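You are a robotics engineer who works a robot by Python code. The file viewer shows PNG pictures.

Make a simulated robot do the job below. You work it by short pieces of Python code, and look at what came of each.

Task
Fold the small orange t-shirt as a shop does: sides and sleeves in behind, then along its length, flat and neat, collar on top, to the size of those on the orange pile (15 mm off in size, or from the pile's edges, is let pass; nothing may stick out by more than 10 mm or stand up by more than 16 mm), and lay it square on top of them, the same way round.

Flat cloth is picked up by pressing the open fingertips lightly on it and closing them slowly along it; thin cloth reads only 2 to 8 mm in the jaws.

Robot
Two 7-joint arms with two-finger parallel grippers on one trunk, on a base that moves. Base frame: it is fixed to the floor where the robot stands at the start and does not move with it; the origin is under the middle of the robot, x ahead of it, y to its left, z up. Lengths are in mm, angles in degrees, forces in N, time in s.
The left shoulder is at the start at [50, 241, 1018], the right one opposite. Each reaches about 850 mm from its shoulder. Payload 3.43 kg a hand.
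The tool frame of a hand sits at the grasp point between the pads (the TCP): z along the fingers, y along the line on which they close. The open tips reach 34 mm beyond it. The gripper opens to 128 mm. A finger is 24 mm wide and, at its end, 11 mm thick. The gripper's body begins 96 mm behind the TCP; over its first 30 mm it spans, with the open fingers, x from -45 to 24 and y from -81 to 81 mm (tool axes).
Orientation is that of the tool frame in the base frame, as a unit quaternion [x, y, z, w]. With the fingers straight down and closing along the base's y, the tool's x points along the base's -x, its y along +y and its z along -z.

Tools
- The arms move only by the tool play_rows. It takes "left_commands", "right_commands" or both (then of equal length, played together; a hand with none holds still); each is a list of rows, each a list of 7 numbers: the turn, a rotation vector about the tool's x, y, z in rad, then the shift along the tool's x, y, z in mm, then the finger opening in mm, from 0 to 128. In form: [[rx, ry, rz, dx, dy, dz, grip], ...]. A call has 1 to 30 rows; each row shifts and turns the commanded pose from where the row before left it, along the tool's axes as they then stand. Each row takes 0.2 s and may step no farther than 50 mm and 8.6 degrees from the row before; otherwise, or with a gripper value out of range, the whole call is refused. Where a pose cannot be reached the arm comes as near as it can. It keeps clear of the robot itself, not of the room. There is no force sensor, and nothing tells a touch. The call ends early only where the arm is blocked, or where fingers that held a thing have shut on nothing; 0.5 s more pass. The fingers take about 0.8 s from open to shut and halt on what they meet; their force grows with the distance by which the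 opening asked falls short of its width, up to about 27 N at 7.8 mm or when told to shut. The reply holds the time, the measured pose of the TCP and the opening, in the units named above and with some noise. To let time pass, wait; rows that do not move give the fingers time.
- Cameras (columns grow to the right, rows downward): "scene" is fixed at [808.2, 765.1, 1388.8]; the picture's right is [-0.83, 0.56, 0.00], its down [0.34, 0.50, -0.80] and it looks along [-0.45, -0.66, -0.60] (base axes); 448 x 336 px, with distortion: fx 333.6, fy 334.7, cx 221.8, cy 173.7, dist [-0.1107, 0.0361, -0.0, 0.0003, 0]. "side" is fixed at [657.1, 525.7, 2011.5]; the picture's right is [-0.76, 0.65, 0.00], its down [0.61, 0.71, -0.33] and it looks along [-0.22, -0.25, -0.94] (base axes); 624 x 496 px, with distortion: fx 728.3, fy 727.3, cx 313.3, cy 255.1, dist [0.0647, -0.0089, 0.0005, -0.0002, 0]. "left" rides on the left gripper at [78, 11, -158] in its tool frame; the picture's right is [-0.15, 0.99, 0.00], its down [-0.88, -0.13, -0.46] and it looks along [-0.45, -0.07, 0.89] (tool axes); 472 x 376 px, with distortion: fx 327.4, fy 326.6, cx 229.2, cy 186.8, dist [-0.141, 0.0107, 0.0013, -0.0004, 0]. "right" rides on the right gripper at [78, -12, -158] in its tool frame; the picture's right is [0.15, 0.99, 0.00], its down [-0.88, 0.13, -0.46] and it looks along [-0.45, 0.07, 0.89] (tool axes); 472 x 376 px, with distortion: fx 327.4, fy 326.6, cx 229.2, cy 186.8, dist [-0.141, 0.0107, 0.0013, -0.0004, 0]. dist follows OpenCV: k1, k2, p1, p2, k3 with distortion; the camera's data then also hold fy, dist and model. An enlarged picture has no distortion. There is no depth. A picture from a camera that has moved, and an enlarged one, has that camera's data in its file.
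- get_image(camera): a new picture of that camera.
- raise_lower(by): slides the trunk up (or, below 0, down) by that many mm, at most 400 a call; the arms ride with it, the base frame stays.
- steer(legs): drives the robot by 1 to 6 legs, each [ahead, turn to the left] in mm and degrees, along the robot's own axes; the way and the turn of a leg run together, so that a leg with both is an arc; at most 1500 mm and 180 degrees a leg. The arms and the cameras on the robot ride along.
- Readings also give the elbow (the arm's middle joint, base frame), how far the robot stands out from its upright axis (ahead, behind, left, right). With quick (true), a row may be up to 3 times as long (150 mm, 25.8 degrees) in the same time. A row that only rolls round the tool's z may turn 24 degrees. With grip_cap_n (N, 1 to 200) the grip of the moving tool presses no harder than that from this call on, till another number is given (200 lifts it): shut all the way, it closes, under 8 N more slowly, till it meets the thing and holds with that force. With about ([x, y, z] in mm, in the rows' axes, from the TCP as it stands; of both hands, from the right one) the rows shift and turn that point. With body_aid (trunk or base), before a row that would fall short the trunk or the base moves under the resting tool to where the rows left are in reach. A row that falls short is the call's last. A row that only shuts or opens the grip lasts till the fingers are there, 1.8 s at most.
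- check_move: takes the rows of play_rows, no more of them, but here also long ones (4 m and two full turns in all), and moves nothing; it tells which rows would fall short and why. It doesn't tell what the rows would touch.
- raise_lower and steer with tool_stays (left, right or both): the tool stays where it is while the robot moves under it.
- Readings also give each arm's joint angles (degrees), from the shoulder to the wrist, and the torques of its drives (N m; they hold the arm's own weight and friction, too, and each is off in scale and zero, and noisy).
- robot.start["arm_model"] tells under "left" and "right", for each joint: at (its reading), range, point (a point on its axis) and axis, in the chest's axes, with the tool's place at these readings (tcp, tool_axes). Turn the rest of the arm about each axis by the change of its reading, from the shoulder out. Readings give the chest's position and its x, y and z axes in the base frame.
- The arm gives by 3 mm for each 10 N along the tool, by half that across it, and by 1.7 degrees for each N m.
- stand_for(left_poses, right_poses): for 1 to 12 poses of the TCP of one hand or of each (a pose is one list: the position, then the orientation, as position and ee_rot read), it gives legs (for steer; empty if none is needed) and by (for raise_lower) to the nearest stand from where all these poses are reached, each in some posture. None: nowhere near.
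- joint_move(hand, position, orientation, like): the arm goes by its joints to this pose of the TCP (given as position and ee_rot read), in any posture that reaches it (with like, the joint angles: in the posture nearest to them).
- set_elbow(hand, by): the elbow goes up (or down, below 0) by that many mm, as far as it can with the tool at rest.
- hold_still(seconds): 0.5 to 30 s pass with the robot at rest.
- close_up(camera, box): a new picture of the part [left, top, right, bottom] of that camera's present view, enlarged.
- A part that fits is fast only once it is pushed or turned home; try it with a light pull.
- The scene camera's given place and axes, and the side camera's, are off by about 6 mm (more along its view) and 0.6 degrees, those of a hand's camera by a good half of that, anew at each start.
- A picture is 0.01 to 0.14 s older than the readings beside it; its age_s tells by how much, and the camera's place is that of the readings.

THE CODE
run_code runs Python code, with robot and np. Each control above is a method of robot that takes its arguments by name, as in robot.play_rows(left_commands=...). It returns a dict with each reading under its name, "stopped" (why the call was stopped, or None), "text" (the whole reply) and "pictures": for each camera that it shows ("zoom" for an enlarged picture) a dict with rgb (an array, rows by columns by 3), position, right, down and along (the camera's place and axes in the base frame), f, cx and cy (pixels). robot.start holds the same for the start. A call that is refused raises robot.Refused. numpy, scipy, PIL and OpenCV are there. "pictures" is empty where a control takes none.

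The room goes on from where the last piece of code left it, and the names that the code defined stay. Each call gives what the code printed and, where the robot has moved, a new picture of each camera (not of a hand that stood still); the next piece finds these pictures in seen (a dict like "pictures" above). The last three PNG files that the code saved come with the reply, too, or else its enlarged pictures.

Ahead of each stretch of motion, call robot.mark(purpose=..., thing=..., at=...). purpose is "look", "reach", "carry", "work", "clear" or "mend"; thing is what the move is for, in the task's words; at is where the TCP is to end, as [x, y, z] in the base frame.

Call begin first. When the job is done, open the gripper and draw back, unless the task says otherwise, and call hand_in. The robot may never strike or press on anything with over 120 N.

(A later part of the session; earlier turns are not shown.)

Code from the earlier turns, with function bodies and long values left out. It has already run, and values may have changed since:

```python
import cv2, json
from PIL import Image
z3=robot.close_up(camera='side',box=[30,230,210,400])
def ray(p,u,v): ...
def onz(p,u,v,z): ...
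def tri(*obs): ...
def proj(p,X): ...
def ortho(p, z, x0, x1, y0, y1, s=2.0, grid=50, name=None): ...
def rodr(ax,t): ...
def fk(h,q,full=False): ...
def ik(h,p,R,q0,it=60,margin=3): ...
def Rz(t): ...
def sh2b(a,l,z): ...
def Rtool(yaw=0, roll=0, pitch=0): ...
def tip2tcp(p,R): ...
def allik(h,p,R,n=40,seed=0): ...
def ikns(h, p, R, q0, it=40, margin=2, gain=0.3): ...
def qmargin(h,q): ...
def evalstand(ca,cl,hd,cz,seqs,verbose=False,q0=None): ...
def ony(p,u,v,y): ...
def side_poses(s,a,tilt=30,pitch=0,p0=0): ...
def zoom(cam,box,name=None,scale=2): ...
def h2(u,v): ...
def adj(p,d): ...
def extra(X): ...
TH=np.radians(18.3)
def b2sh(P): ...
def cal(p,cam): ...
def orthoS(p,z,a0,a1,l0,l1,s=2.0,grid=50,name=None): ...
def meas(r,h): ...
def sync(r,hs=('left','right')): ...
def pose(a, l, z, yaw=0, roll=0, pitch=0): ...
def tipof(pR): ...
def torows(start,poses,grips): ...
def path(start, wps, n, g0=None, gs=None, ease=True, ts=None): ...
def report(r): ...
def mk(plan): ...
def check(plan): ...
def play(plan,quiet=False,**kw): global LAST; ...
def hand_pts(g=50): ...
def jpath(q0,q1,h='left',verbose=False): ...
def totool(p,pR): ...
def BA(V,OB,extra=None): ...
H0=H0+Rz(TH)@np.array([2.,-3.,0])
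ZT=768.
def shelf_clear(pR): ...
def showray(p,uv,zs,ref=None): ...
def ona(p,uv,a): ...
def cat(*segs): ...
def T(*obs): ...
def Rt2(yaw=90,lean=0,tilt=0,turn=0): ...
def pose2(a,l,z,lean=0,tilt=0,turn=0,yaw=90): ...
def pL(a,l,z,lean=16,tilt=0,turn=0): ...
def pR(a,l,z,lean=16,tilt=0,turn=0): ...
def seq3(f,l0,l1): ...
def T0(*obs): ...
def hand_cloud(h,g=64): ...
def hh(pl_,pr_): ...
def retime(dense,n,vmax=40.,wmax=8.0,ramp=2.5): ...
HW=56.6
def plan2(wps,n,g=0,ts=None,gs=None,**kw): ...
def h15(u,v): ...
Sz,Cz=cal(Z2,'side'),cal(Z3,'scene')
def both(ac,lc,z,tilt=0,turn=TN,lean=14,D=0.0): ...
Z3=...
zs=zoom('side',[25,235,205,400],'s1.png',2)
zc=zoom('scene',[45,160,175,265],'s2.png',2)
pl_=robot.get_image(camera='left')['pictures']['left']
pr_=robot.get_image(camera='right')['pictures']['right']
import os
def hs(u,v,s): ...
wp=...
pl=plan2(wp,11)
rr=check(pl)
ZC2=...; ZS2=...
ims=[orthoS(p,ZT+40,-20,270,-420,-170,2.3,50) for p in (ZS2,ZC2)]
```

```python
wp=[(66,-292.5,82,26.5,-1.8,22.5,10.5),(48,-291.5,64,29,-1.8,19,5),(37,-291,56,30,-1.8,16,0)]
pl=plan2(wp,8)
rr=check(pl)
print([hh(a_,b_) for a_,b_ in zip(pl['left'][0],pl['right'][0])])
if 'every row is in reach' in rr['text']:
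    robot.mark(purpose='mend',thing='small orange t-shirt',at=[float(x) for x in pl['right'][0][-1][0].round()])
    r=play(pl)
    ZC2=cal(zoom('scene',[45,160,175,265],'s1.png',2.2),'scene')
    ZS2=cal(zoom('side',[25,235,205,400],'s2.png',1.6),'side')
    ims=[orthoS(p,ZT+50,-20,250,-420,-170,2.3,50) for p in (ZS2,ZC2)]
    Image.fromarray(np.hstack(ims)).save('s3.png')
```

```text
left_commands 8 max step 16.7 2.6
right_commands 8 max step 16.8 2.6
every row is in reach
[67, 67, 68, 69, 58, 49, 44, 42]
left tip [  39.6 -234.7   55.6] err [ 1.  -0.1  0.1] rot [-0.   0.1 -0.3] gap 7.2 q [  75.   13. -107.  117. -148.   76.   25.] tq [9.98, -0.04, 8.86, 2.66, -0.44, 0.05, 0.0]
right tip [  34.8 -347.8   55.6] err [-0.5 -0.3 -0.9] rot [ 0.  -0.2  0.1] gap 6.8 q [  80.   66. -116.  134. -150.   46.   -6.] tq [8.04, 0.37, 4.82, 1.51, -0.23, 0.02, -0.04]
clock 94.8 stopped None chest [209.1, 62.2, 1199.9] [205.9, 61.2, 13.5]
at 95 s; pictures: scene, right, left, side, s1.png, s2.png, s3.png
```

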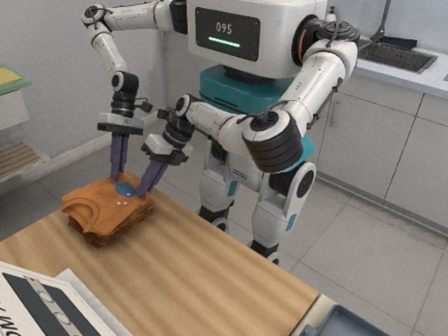

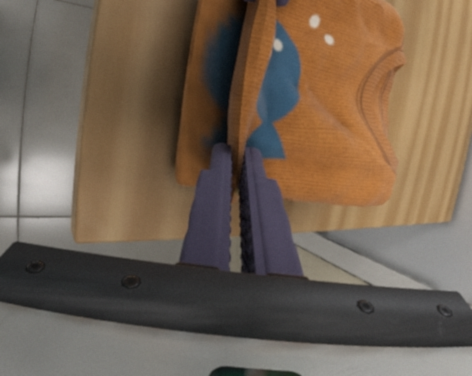

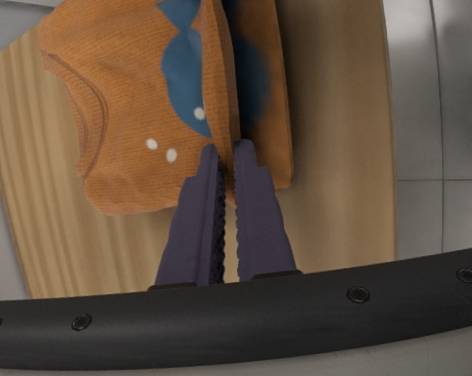

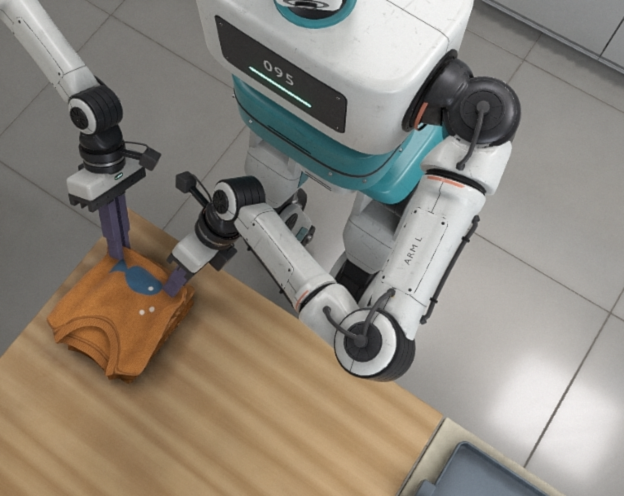

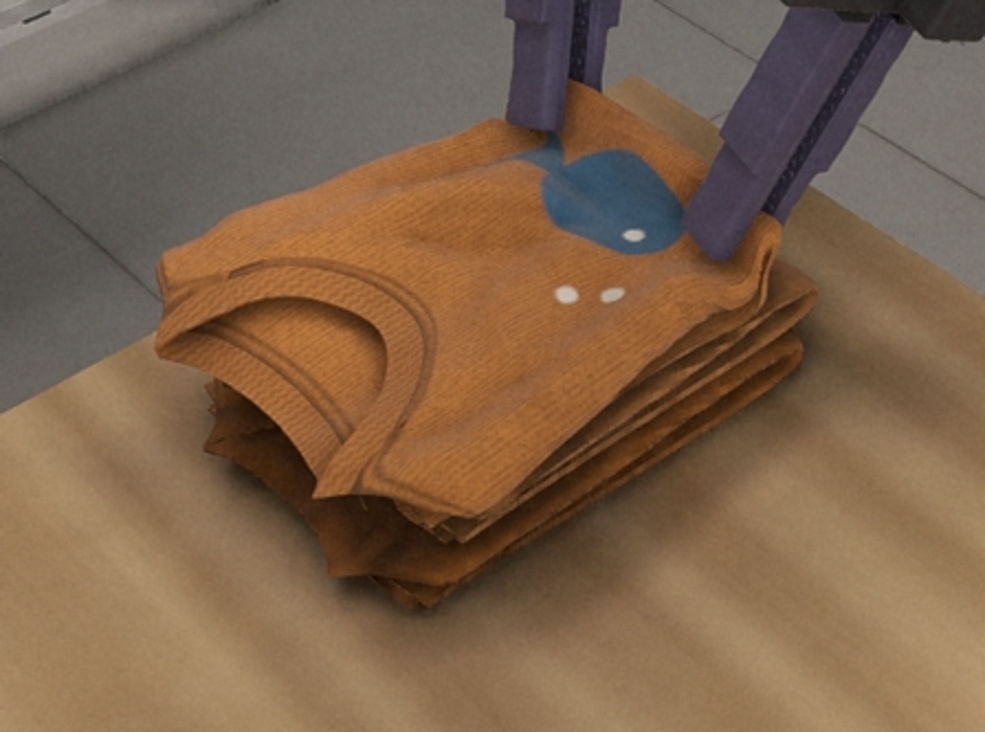

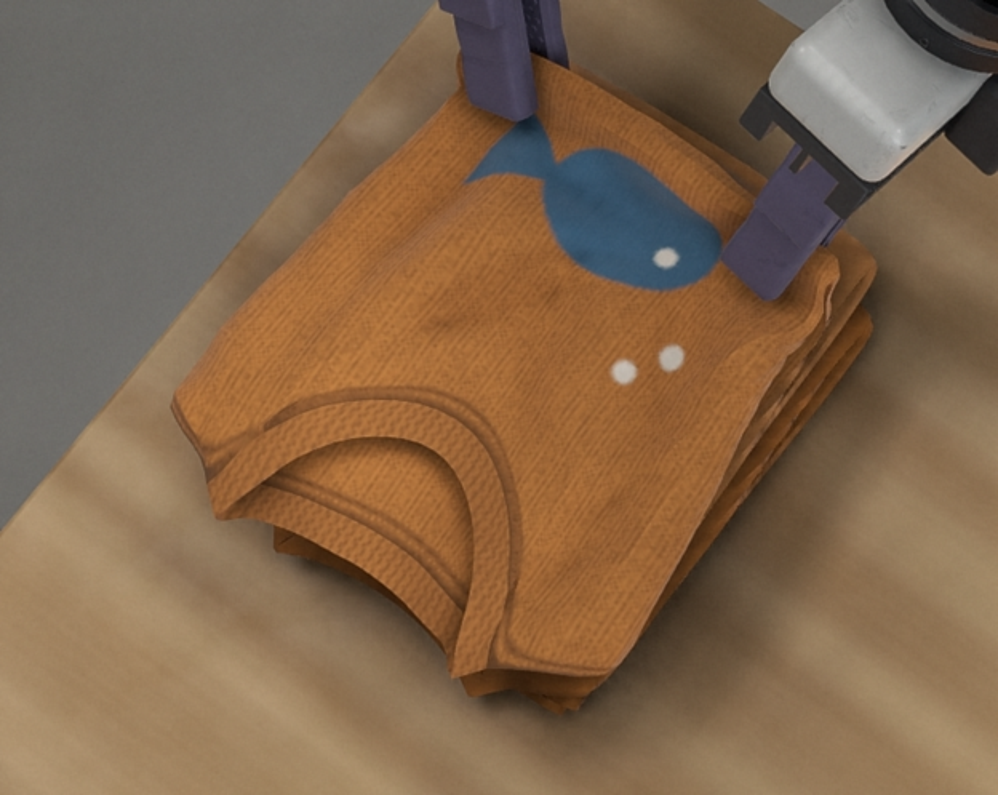

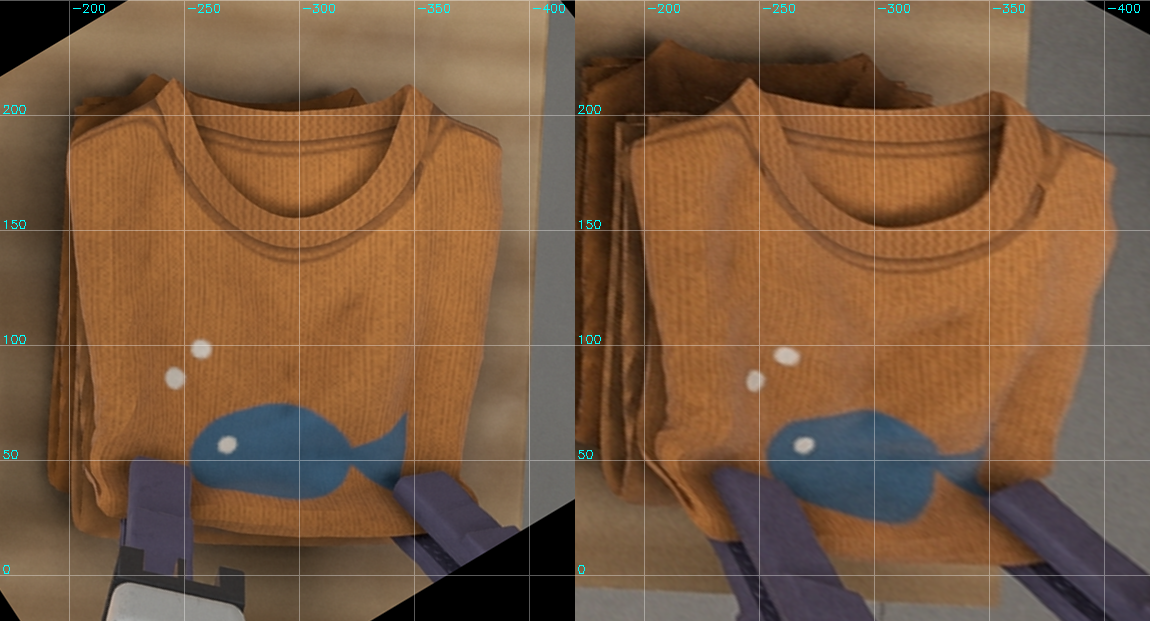

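```python
def TT(c,s,sc=2.2,ss=1.6):return T0((ZC2,*hs(*c,sc)),(ZS2,*hs(*s,ss)))
print('tip L',TT((313,497),(451,678)))
print('tip R',TT((156,352),(217,518)))
print('shoulder L',TT((481,516),(616,671)))
print('shoulder R',TT((161,257),(173,398)))
print('bub2',TT((566,295),(623,372)))
print('bub1',TT((612,295),(671,358)))
print('eye',TT((633,235),(665,258)))
print('low tip L',TT((330,575),(470,697)))
print('low tip R',TT((204,450),(275,551)))
print('pile near L corner',TT((817,293),(876,262)))
print('ridge L',TT((779,226),(836,262)))
print('kink R',TT((240,211),(228,322)))
ZC3=cal(zoom('scene',[55,175,110,225],'s1.png',2.2),'scene')
ZC4=cal(zoom('scene',[85,190,160,250],'s2.png',2.2),'scene')
ZR=cal(zoom('right',[160,0,420,230],'s3.png',2),'right')
```

```text
tip L (array([ 216.2, -245.1,   50.7]), array([0.1, 0.1]))
tip R (array([ 213.3, -343.9,   59.1]), array([0.1, 0.1]))
shoulder L (array([ 184.1, -199.4,   44.3]), array([1.6, 1.6]))
shoulder R (array([ 187.7, -378.5,   68.9]), array([0.2, 0.2]))
bub2 (array([  99.3, -255.4,   56.1]), array([0., 0.]))
bub1 (array([  86.3, -245.2,   52.7]), array([0.1, 0.1]))
eye (array([  57.3, -268.7,   50.9]), array([0.1, 0.1]))
low tip L (array([ 218.1, -249.4,    9.4]), array([0.2, 0.2]))
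low tip R (array([ 211.8, -339.6,   10. ]), array([0.1, 0.1]))
pile near L corner (array([  15.6, -212.7,   22.1]), array([0.3, 0.3]))
ridge L (array([  30.4, -210.6,   68.2]), array([0.3, 0.3]))
kink R (array([ 155.8, -377.3,   71.1]), array([0.6, 0.6]))
at 95 s; pictures: s1.png, s2.png, s3.png
```

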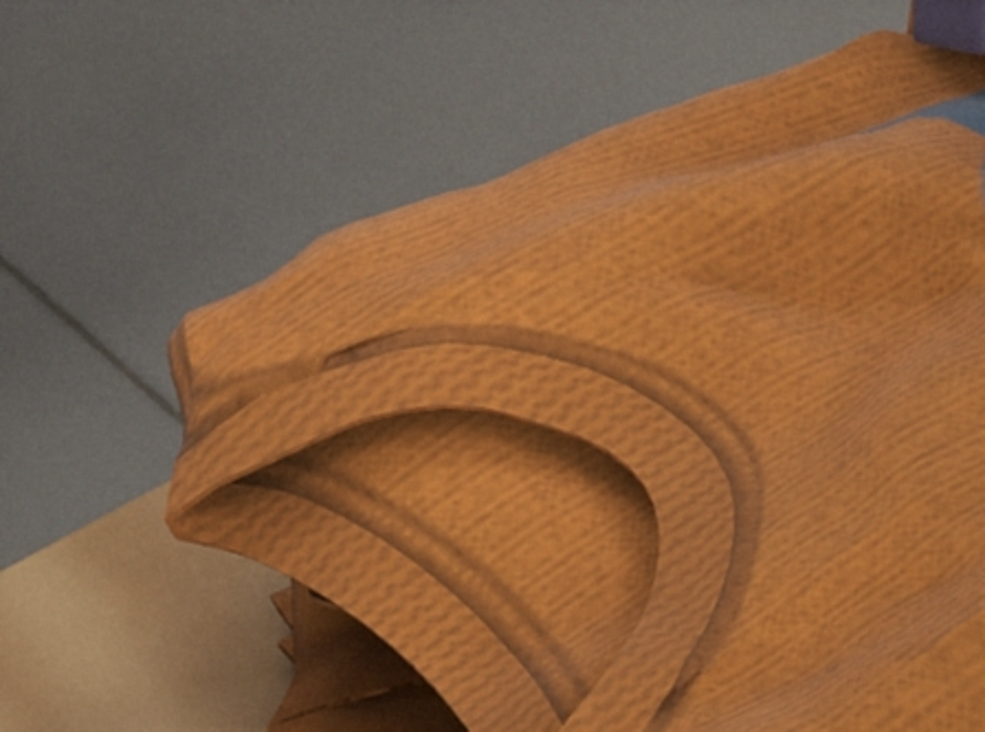

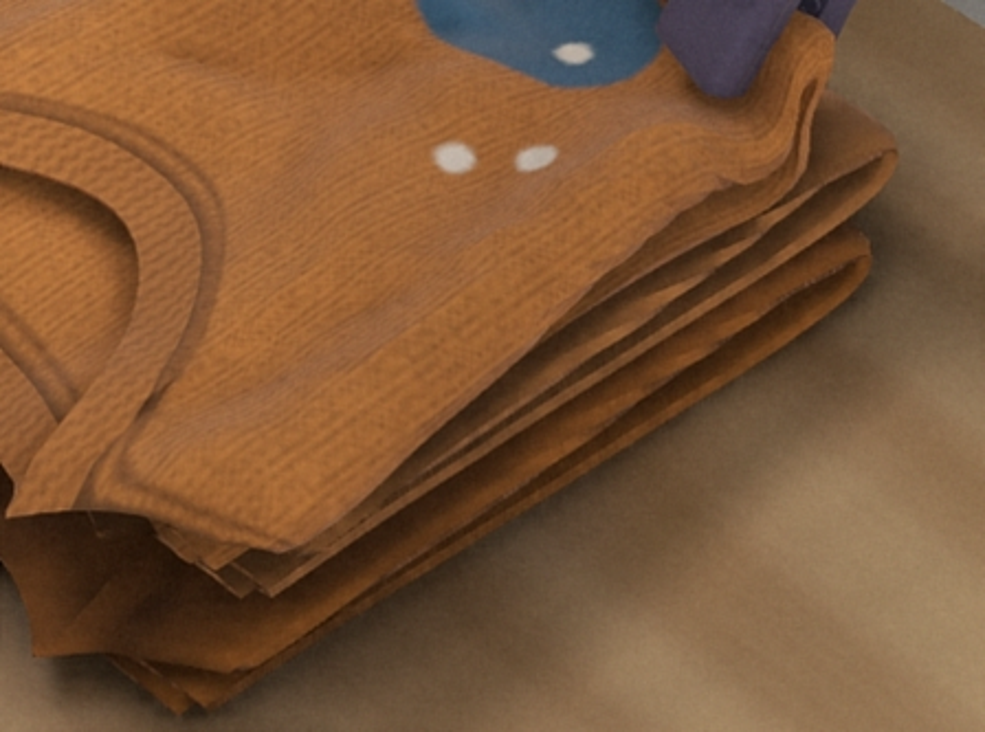

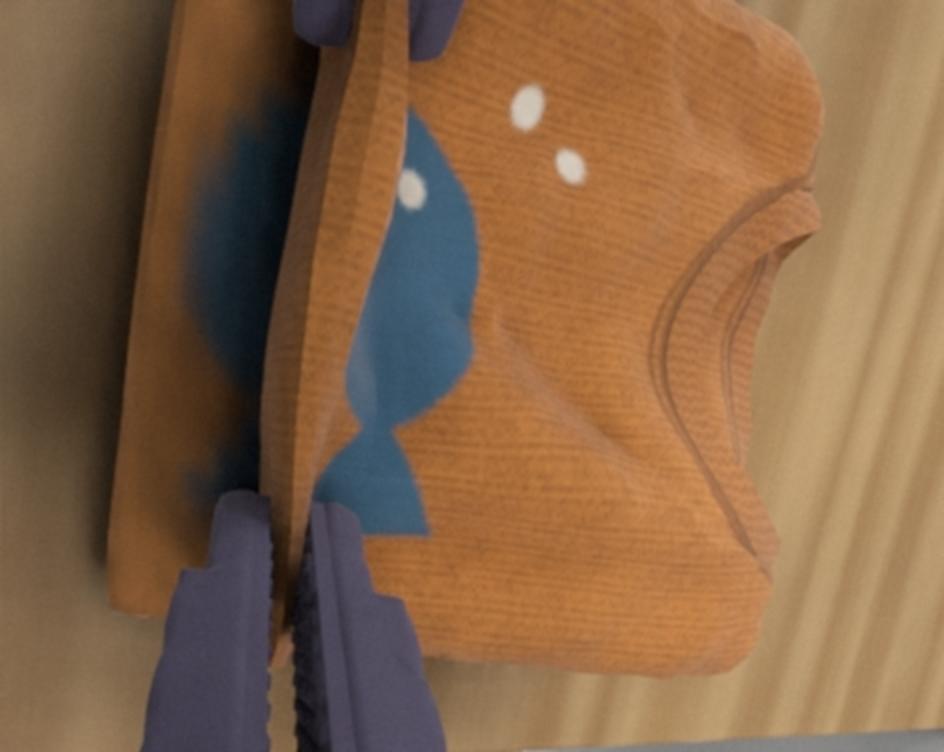

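```python
def shcam(p):
    q=dict(p);Rm=Rz(TH).T
    q['position']=Rm@(np.array(p['position'])-H0)
    for k in('right','down','along'):q[k]=Rm@np.array(p[k])
    return q
def boxfor(cam,pic,a0,a1,l0,l1,z0,z1,pad=3):
    P=np.array([sh2b(a,l,ZT+z) for a in(a0,a1) for l in(l0,l1) for z in(z0,z1)]);uv=proj(pic,P)
    H,W=pic['rgb'].shape[:2]
    return [int(max(0,uv[:,0].min()-pad)),int(max(0,uv[:,1].min()-pad)),int(min(W,uv[:,0].max()+pad)),int(min(H,uv[:,1].max()+pad))]
def hmap(pairs,a0,a1,l0,l1,zs,s=1.5,win=9,lo=0.6,hi=5):
    xs=np.arange(a1,a0,-1/s);ys=np.arange(l1,l0,-1/s);X,Y=np.meshgrid(xs,ys,indexing='ij')
    cams={};out=[]
    def warp(p,z):
        q=shcam(p);uv=proj(q,np.stack([X,Y,np.full_like(X,ZT+z)],-1)).astype(np.float32)
        g=np.log(p['rgb'].astype(np.float32)[...,:2].sum(-1)+8)
        w=cv2.remap(g,uv[...,0],uv[...,1],cv2.INTER_LINEAR,borderMode=cv2.BORDER_REPLICATE)
        return cv2.GaussianBlur(w,(0,0),lo*s)-cv2.GaussianBlur(w,(0,0),hi*s)
    G=lambda x:cv2.GaussianBlur(x,(0,0),win*s/2)
    for z in zs:
        c=0;W={}
        for p,q in pairs:
            for t in(p,q):
                if id(t) not in W:W[id(t)]=warp(t,z)
            A,B=W[id(p)],W[id(q)];c=c+G(A*B)/np.sqrt(G(A*A)*G(B*B)+1e-12)
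        out.append(c/len(pairs))
    out=np.array(out);return xs,ys,np.array(zs)[out.argmax(0)],out.max(0),out
def showh(xs,ys,Hm,Q,name,v0=20,v1=80,qmin=.3,sc=2.2):
    im=cv2.applyColorMap(np.clip((Hm-v0)/(v1-v0)*255,0,255).astype(np.uint8),cv2.COLORMAP_TURBO)[...,::-1].copy()
    im[Q<qmin]=40;im=cv2.resize(im,None,fx=sc,fy=sc,interpolation=cv2.INTER_NEAREST);s=sc/abs(xs[1]-xs[0])
    for a in range(int(np.ceil(xs[-1]/20))*20,int(xs[0]),20):
        for l in range(int(np.ceil(ys[-1]/20))*20,int(ys[0]),20):
            i=np.argmin(abs(xs-a));j=np.argmin(abs(ys-l))
            if Q[i,j]>=qmin:cv2.putText(im,'%d'%Hm[i,j],(int(j*sc)-8,int(i*sc)+4),0,.42,(0,0,0),1)
        cv2.putText(im,str(a),(0,int((xs[0]-a)*s)+4),0,.4,(255,255,255),1)
    for l in range(int(np.ceil(ys[-1]/20))*20,int(ys[0]),20):cv2.putText(im,str(l),(int((ys[0]-l)*s)-16,10),0,.4,(255,255,255),1)
    if name:Image.fromarray(im).save(name)
    return im
def avgzoom(cam,box,n=3):
    Z=[robot.close_up(camera=cam,box=list(box))['pictures']['zoom'] for _ in range(n)]
    z=dict(Z[0]);z['rgb']=np.mean([q['rgb'] for q in Z],0).astype(np.uint8);return cal(z,cam)
AS=avgzoom('side',[45,250,200,385]);AC=avgzoom('scene',[57,172,160,250])
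xs,ys,Hm,Q,_=hmap([(AS,AC)],0,230,-405,-185,np.arange(25,85,1.),win=12)
showh(xs,ys,Hm,Q,'s1.png',30,80,.25)
```

```text
at 95 s; pictures: s1.png
```

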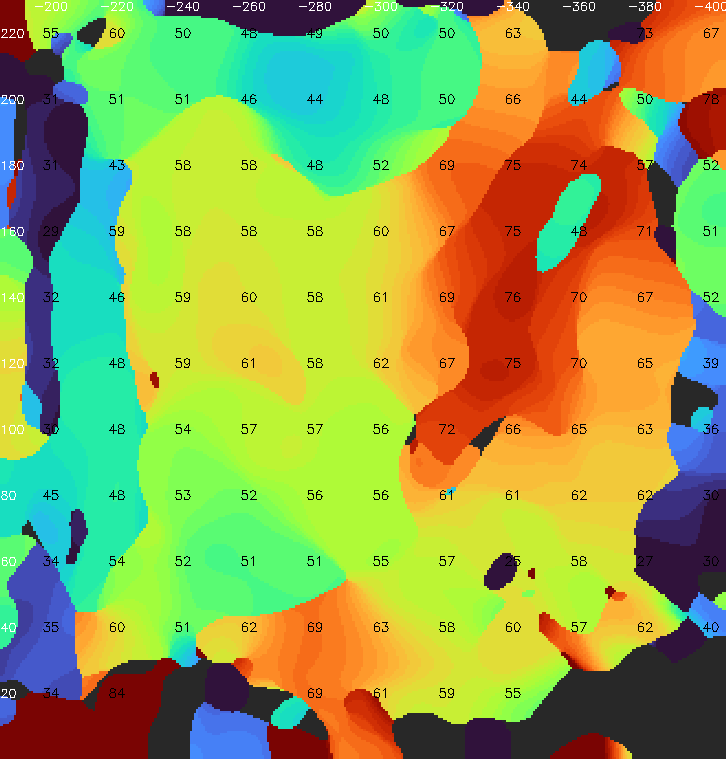

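```python
xs,ys,Hm,Q,_=hmap([(Sz,Cz)],0,240,-405,-185,np.arange(25,85,1.),win=12,lo=1.0)
i1=showh(xs,ys,Hm,Q,None,30,80,.25,1.8)
xs,ys,Hm,Q,_=hmap([(cal(z3['pictures']['zoom'],'side'),cal(Z3,'scene'))],0,240,-405,-185,np.arange(5,65,1.),win=16,lo=1.5,hi=8)
i2=showh(xs,ys,Hm,Q,None,0,50,.25,1.8)
Image.fromarray(np.hstack([i1,i2])).save('s1.png')
Image.fromarray(Cz['rgb']).resize((985,732),Image.BICUBIC).save('s2.png')
im=AC['rgb'].astype(float);Image.fromarray((255*(im/255)**.55).astype(np.uint8)).resize((1120,832),Image.BICUBIC).save('s3.png')
```

```text
at 95 s; pictures: s1.png, s2.png, s3.png
```

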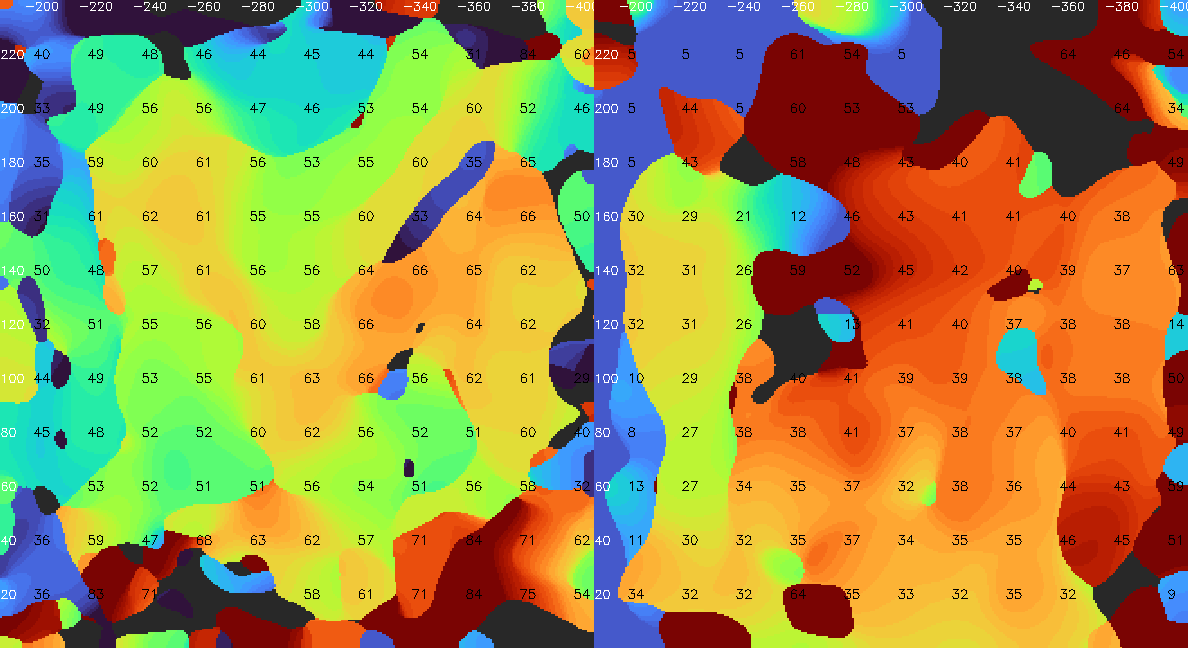

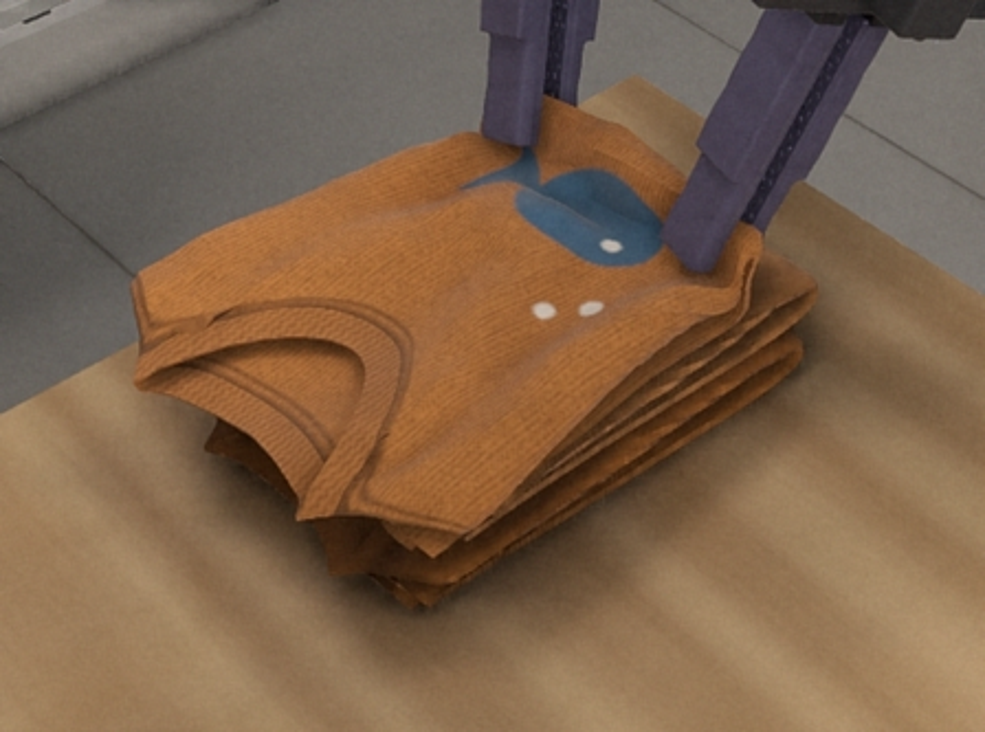

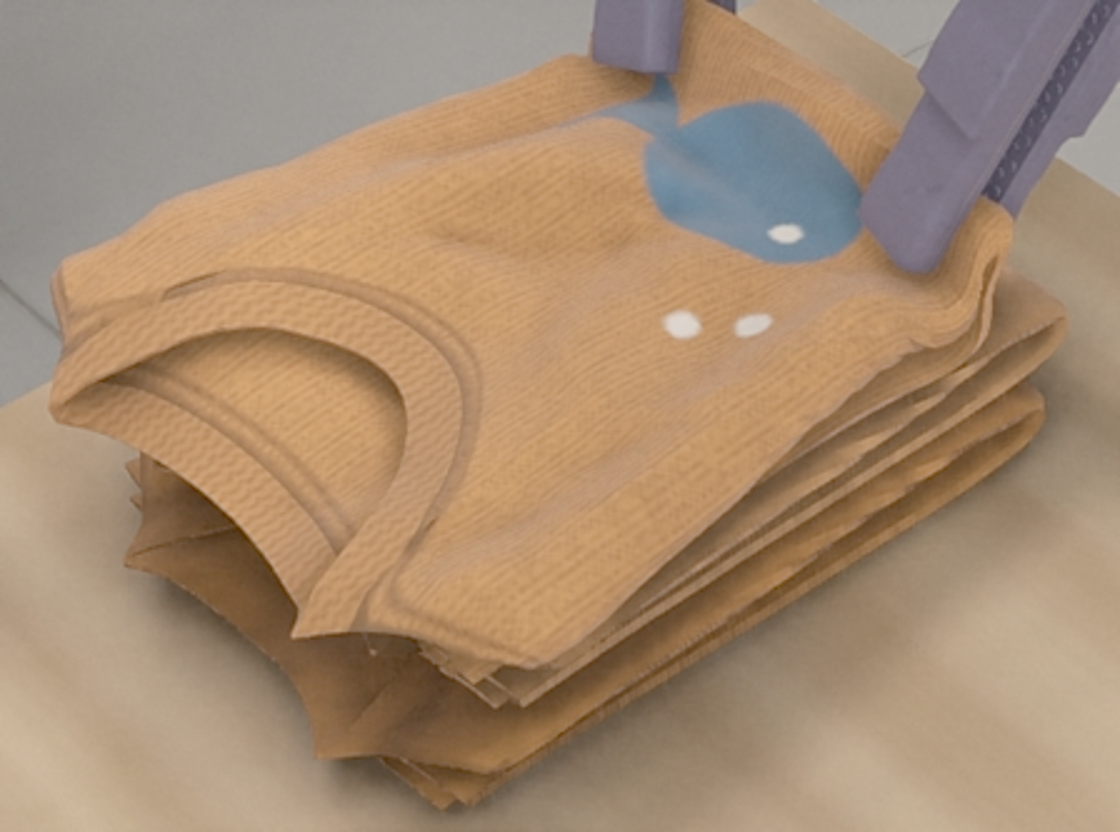

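```python
def gam(z,name,g=.5,sc=2.5,gain=1.0):
    im=z['rgb'].astype(float)*gain;im=(255*np.clip(im/255,0,1)**g).astype(np.uint8)
    Image.fromarray(im).resize((int(im.shape[1]*sc),int(im.shape[0]*sc)),Image.BICUBIC).save(name)
U=avgzoom('scene',[60,200,110,245],8);gam(U,'s1.png',.7,2.5,2.2)
U2=avgzoom('right',[225,140,420,225],4);gam(U2,'s2.png',.9,2.5,1.2)
U3=avgzoom('left',[70,140,260,230],4);gam(U3,'s3.png',.9,2.5,1.2)
```

```text
at 95 s; pictures: s1.png, s2.png, s3.png
```

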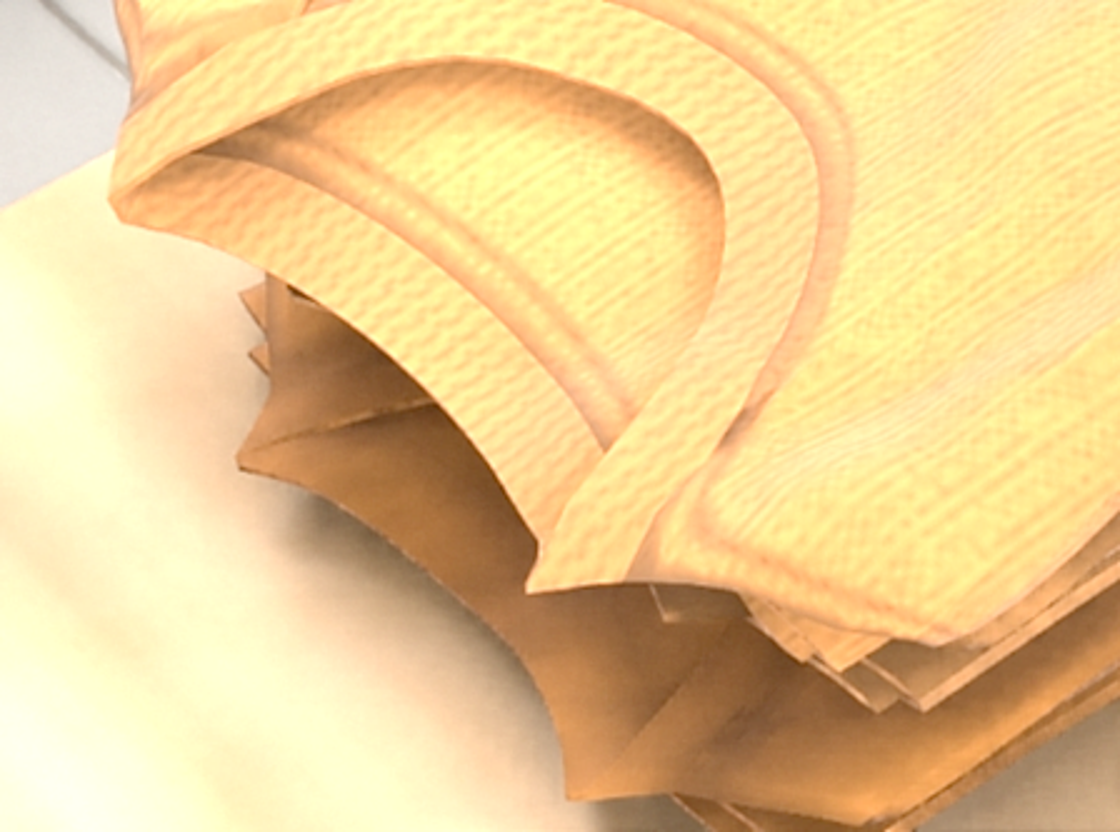

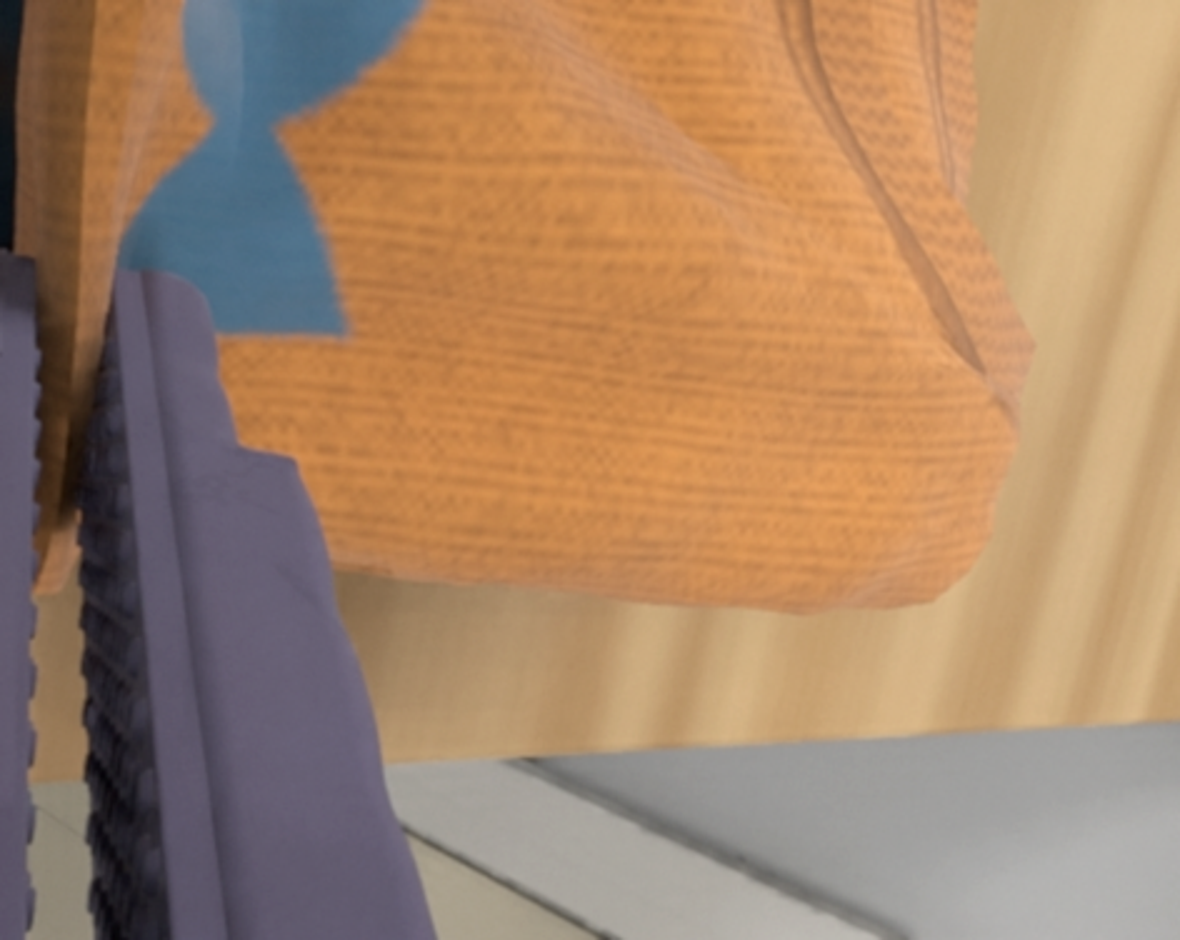

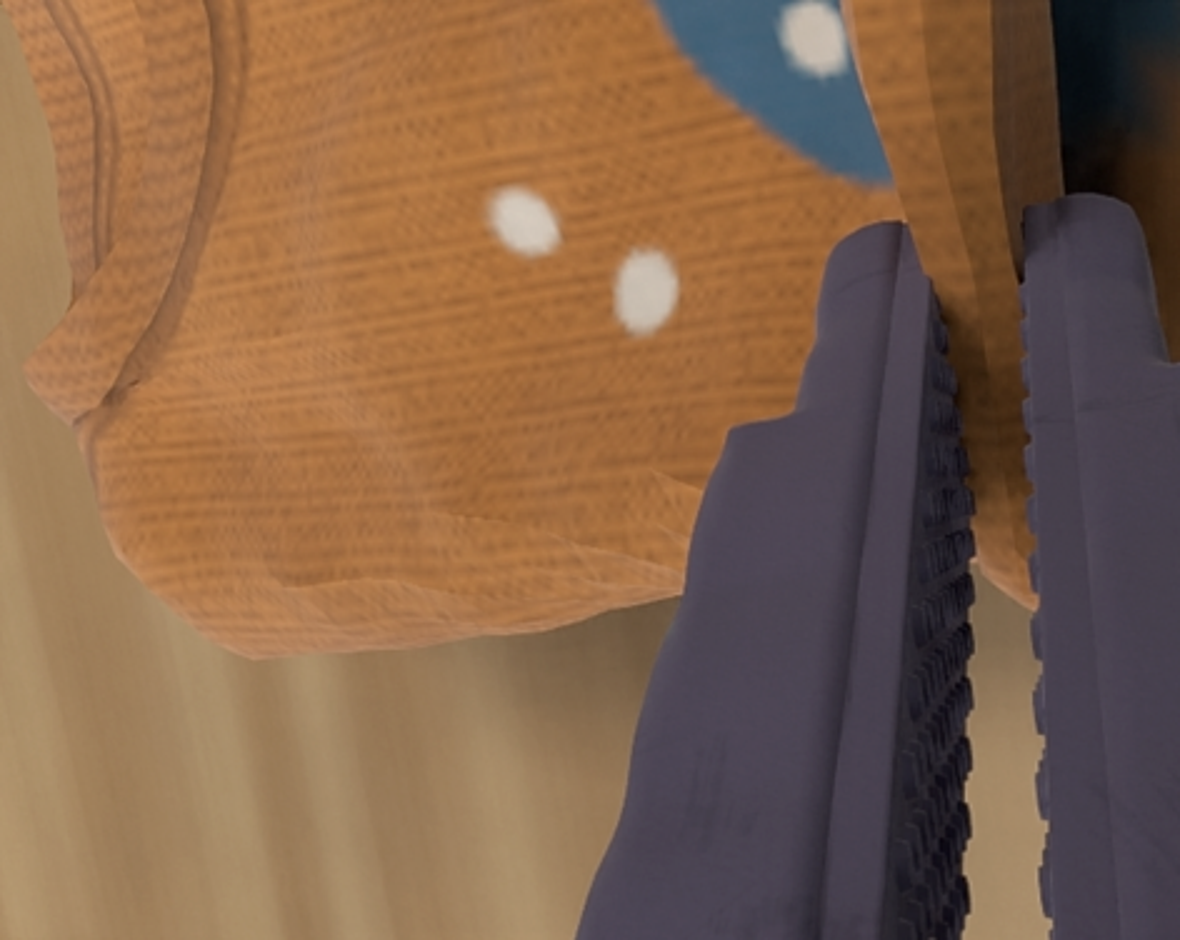

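```python
a_s=cal(zs,'side');a_c=cal(zc,'scene');a_l=cal(pl_,'left');a_r=cal(pr_,'right')
xs,ys,Hm,Q,_=hmap([(a_s,a_c)],0,220,-400,-195,np.arange(10,55,1.),win=14,lo=1.2,hi=6)
i1=showh(xs,ys,Hm,Q,None,10,50,.25,1.9)
xs,ys,Hm,Q,_=hmap([(a_r,a_c),(a_l,a_c)],0,220,-400,-195,np.arange(10,55,1.),win=14,lo=1.2,hi=6)
i2=showh(xs,ys,Hm,Q,None,10,50,.25,1.9)
Image.fromarray(np.hstack([i1,i2])).save('s1.png')
for h in('left','right'):print(h,(b2sh(seen[h]['position'])-[0,0,ZT]).round())
for sep_,ln in((113,14),(86,20),(86,22),(64,22),(59,22),(59,24),(55,24),(50,26),(50,28)):
    print(sep_,ln,hh(*both(37,-291,56,30,-1.8,ln,HW-sep_/2)))
```

```text
left [ -74. -252.  229.]
right [ -79. -323.  228.]
113 14 26
86 20 47
86 22 62
64 22 40
59 22 35
59 24 37
55 24 33
50 26 28
50 28 29
at 95 s; pictures: s1.png
```

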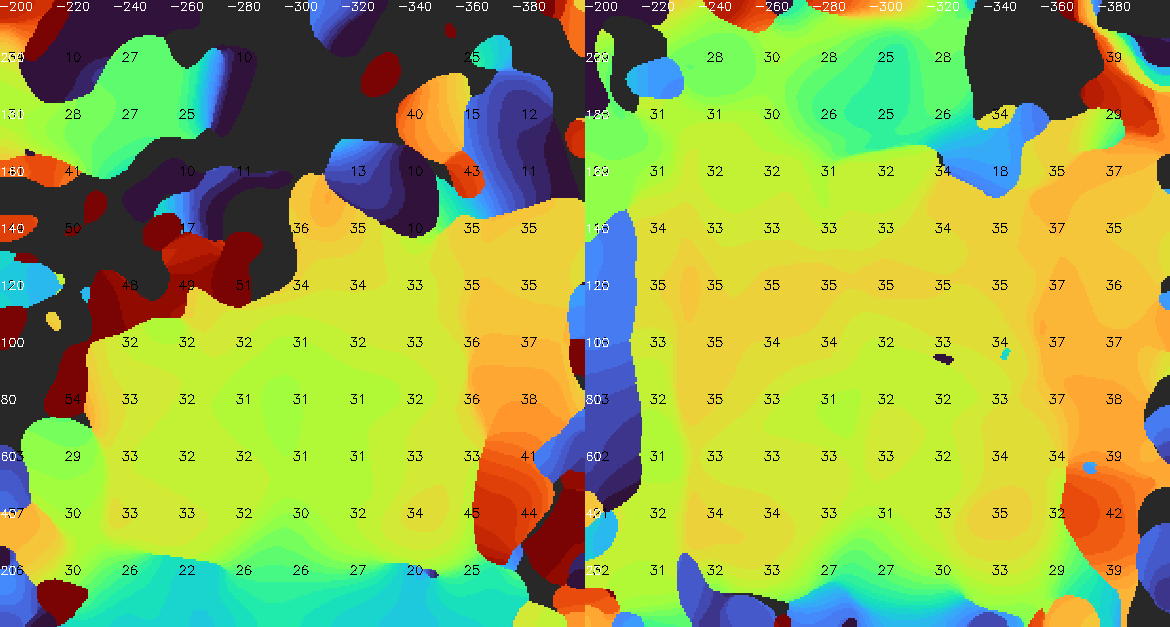

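```python
L=sorted(os.listdir('pics'));print(len(L));print(L[:12],L[-12:])
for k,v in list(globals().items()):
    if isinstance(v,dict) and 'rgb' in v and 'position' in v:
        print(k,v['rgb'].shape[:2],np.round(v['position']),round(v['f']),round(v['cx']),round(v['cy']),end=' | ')
```

```text
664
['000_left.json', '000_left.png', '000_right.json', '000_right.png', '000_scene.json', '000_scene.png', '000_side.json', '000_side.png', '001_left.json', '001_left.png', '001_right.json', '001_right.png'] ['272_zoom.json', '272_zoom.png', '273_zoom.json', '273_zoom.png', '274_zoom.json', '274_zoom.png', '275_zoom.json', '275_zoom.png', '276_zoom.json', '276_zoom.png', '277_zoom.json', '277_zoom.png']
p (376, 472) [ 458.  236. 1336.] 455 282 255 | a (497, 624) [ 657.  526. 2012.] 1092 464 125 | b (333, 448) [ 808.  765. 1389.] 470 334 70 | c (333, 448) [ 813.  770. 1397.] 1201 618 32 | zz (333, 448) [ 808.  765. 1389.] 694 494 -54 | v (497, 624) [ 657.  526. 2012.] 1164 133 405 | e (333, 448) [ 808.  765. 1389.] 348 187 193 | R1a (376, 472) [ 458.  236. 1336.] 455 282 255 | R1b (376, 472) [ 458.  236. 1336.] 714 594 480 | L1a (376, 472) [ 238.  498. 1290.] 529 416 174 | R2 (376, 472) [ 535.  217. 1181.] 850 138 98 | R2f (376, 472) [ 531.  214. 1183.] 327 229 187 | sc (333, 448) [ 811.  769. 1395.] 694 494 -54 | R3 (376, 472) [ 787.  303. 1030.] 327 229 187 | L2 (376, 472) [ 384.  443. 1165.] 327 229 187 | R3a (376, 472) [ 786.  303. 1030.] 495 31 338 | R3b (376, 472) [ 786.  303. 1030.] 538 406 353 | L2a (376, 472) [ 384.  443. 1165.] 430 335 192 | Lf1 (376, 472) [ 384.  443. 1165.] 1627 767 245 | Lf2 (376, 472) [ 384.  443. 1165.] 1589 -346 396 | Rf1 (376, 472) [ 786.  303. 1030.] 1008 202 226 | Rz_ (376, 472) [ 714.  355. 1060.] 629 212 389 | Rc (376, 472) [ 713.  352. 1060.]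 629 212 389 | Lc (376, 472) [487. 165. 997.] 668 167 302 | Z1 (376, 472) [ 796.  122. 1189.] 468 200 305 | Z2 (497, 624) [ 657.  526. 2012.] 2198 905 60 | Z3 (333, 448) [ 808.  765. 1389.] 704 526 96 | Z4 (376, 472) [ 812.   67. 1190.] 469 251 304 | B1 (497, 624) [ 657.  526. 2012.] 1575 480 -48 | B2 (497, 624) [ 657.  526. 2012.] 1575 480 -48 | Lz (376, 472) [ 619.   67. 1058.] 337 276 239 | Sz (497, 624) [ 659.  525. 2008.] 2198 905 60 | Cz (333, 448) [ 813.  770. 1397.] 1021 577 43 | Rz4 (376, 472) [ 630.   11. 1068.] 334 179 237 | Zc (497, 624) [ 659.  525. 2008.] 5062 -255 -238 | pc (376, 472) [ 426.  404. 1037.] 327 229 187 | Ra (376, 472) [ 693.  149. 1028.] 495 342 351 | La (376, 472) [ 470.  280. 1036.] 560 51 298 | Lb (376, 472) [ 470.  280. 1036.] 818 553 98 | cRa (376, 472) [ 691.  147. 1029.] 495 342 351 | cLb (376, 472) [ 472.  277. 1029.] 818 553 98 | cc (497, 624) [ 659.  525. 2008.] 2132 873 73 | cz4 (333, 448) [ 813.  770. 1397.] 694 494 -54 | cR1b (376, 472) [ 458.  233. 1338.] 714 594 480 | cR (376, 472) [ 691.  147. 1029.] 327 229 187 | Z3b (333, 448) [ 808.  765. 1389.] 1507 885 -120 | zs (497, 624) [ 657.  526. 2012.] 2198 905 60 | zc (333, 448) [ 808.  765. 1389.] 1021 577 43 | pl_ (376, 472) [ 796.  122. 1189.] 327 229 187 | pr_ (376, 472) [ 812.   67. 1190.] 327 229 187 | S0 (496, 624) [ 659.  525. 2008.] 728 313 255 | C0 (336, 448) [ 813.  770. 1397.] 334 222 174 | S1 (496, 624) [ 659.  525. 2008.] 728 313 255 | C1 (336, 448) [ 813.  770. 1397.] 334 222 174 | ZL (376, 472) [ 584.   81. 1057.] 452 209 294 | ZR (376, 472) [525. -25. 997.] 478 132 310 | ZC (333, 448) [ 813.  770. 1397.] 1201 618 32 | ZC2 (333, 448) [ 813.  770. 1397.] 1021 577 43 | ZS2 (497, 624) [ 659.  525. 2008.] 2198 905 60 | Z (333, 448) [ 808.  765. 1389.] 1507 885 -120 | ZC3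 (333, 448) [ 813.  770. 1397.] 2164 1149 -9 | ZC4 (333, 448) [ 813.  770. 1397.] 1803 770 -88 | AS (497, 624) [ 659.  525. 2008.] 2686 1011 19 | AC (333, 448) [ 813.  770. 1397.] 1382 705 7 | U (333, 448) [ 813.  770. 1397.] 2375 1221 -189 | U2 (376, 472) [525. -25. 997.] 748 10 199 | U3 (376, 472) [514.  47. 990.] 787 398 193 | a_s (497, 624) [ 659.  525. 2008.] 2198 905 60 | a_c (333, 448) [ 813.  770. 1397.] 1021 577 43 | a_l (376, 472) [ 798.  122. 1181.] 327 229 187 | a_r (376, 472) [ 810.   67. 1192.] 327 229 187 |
at 95 s; pictures: none, as the robot has not moved
```

```python
zl=[f for f in L if f.endswith('_zoom.png')];print(len(zl))
def sheet(fs,name,w=170,cols=9):
    T_=[]
    for f in fs:
        im=np.array(Image.open('pics/'+f).convert('RGB').resize((w,int(w*.78))));cv2.putText(im,f[:3],(2,14),0,.5,(0,255,255),2);T_.append(im)
    while len(T_)%cols:T_.append(np.zeros_like(T_[0]))
    Image.fromarray(np.vstack([np.hstack(T_[i:i+cols]) for i in range(0,len(T_),cols)])).save(name)
sheet(zl[40:112],'s1.png')
```

```text
147
at 95 s; pictures: s1.png
```

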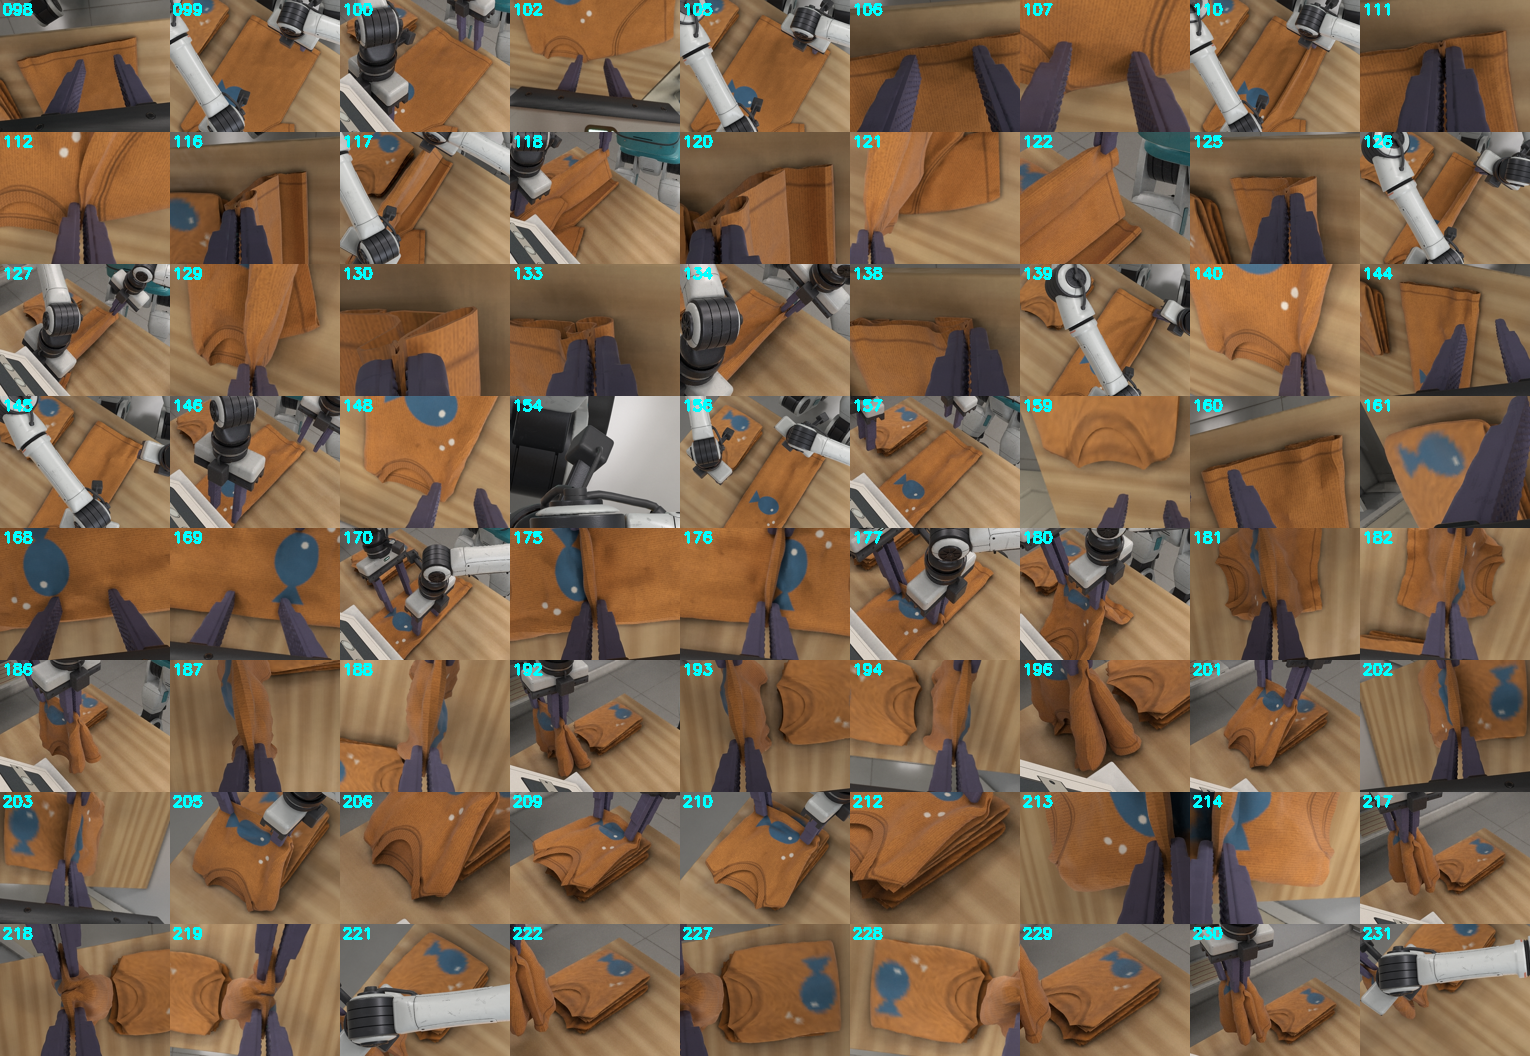

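```python
def ld(n):return np.array(Image.open('pics/%03d_zoom.png'%n).convert('RGB'))
def grid(ns,name,h=500,cols=2,g=.85):
    T_=[cv2.resize((255*(ld(n)/255.)**g).astype(np.uint8),(int(h*1.3),h),interpolation=cv2.INTER_CUBIC) for n in ns]
    Image.fromarray(np.vstack([np.hstack(T_[i:i+cols]) for i in range(0,len(T_),cols)])).save(name)
grid([148,156,157,129],'s1.png',540)
grid([180,186,192,196],'s2.png',540)
grid([181,182,193,194],'s3.png',540)
```

```text
at 95 s; pictures: s1.png, s2.png, s3.png
```

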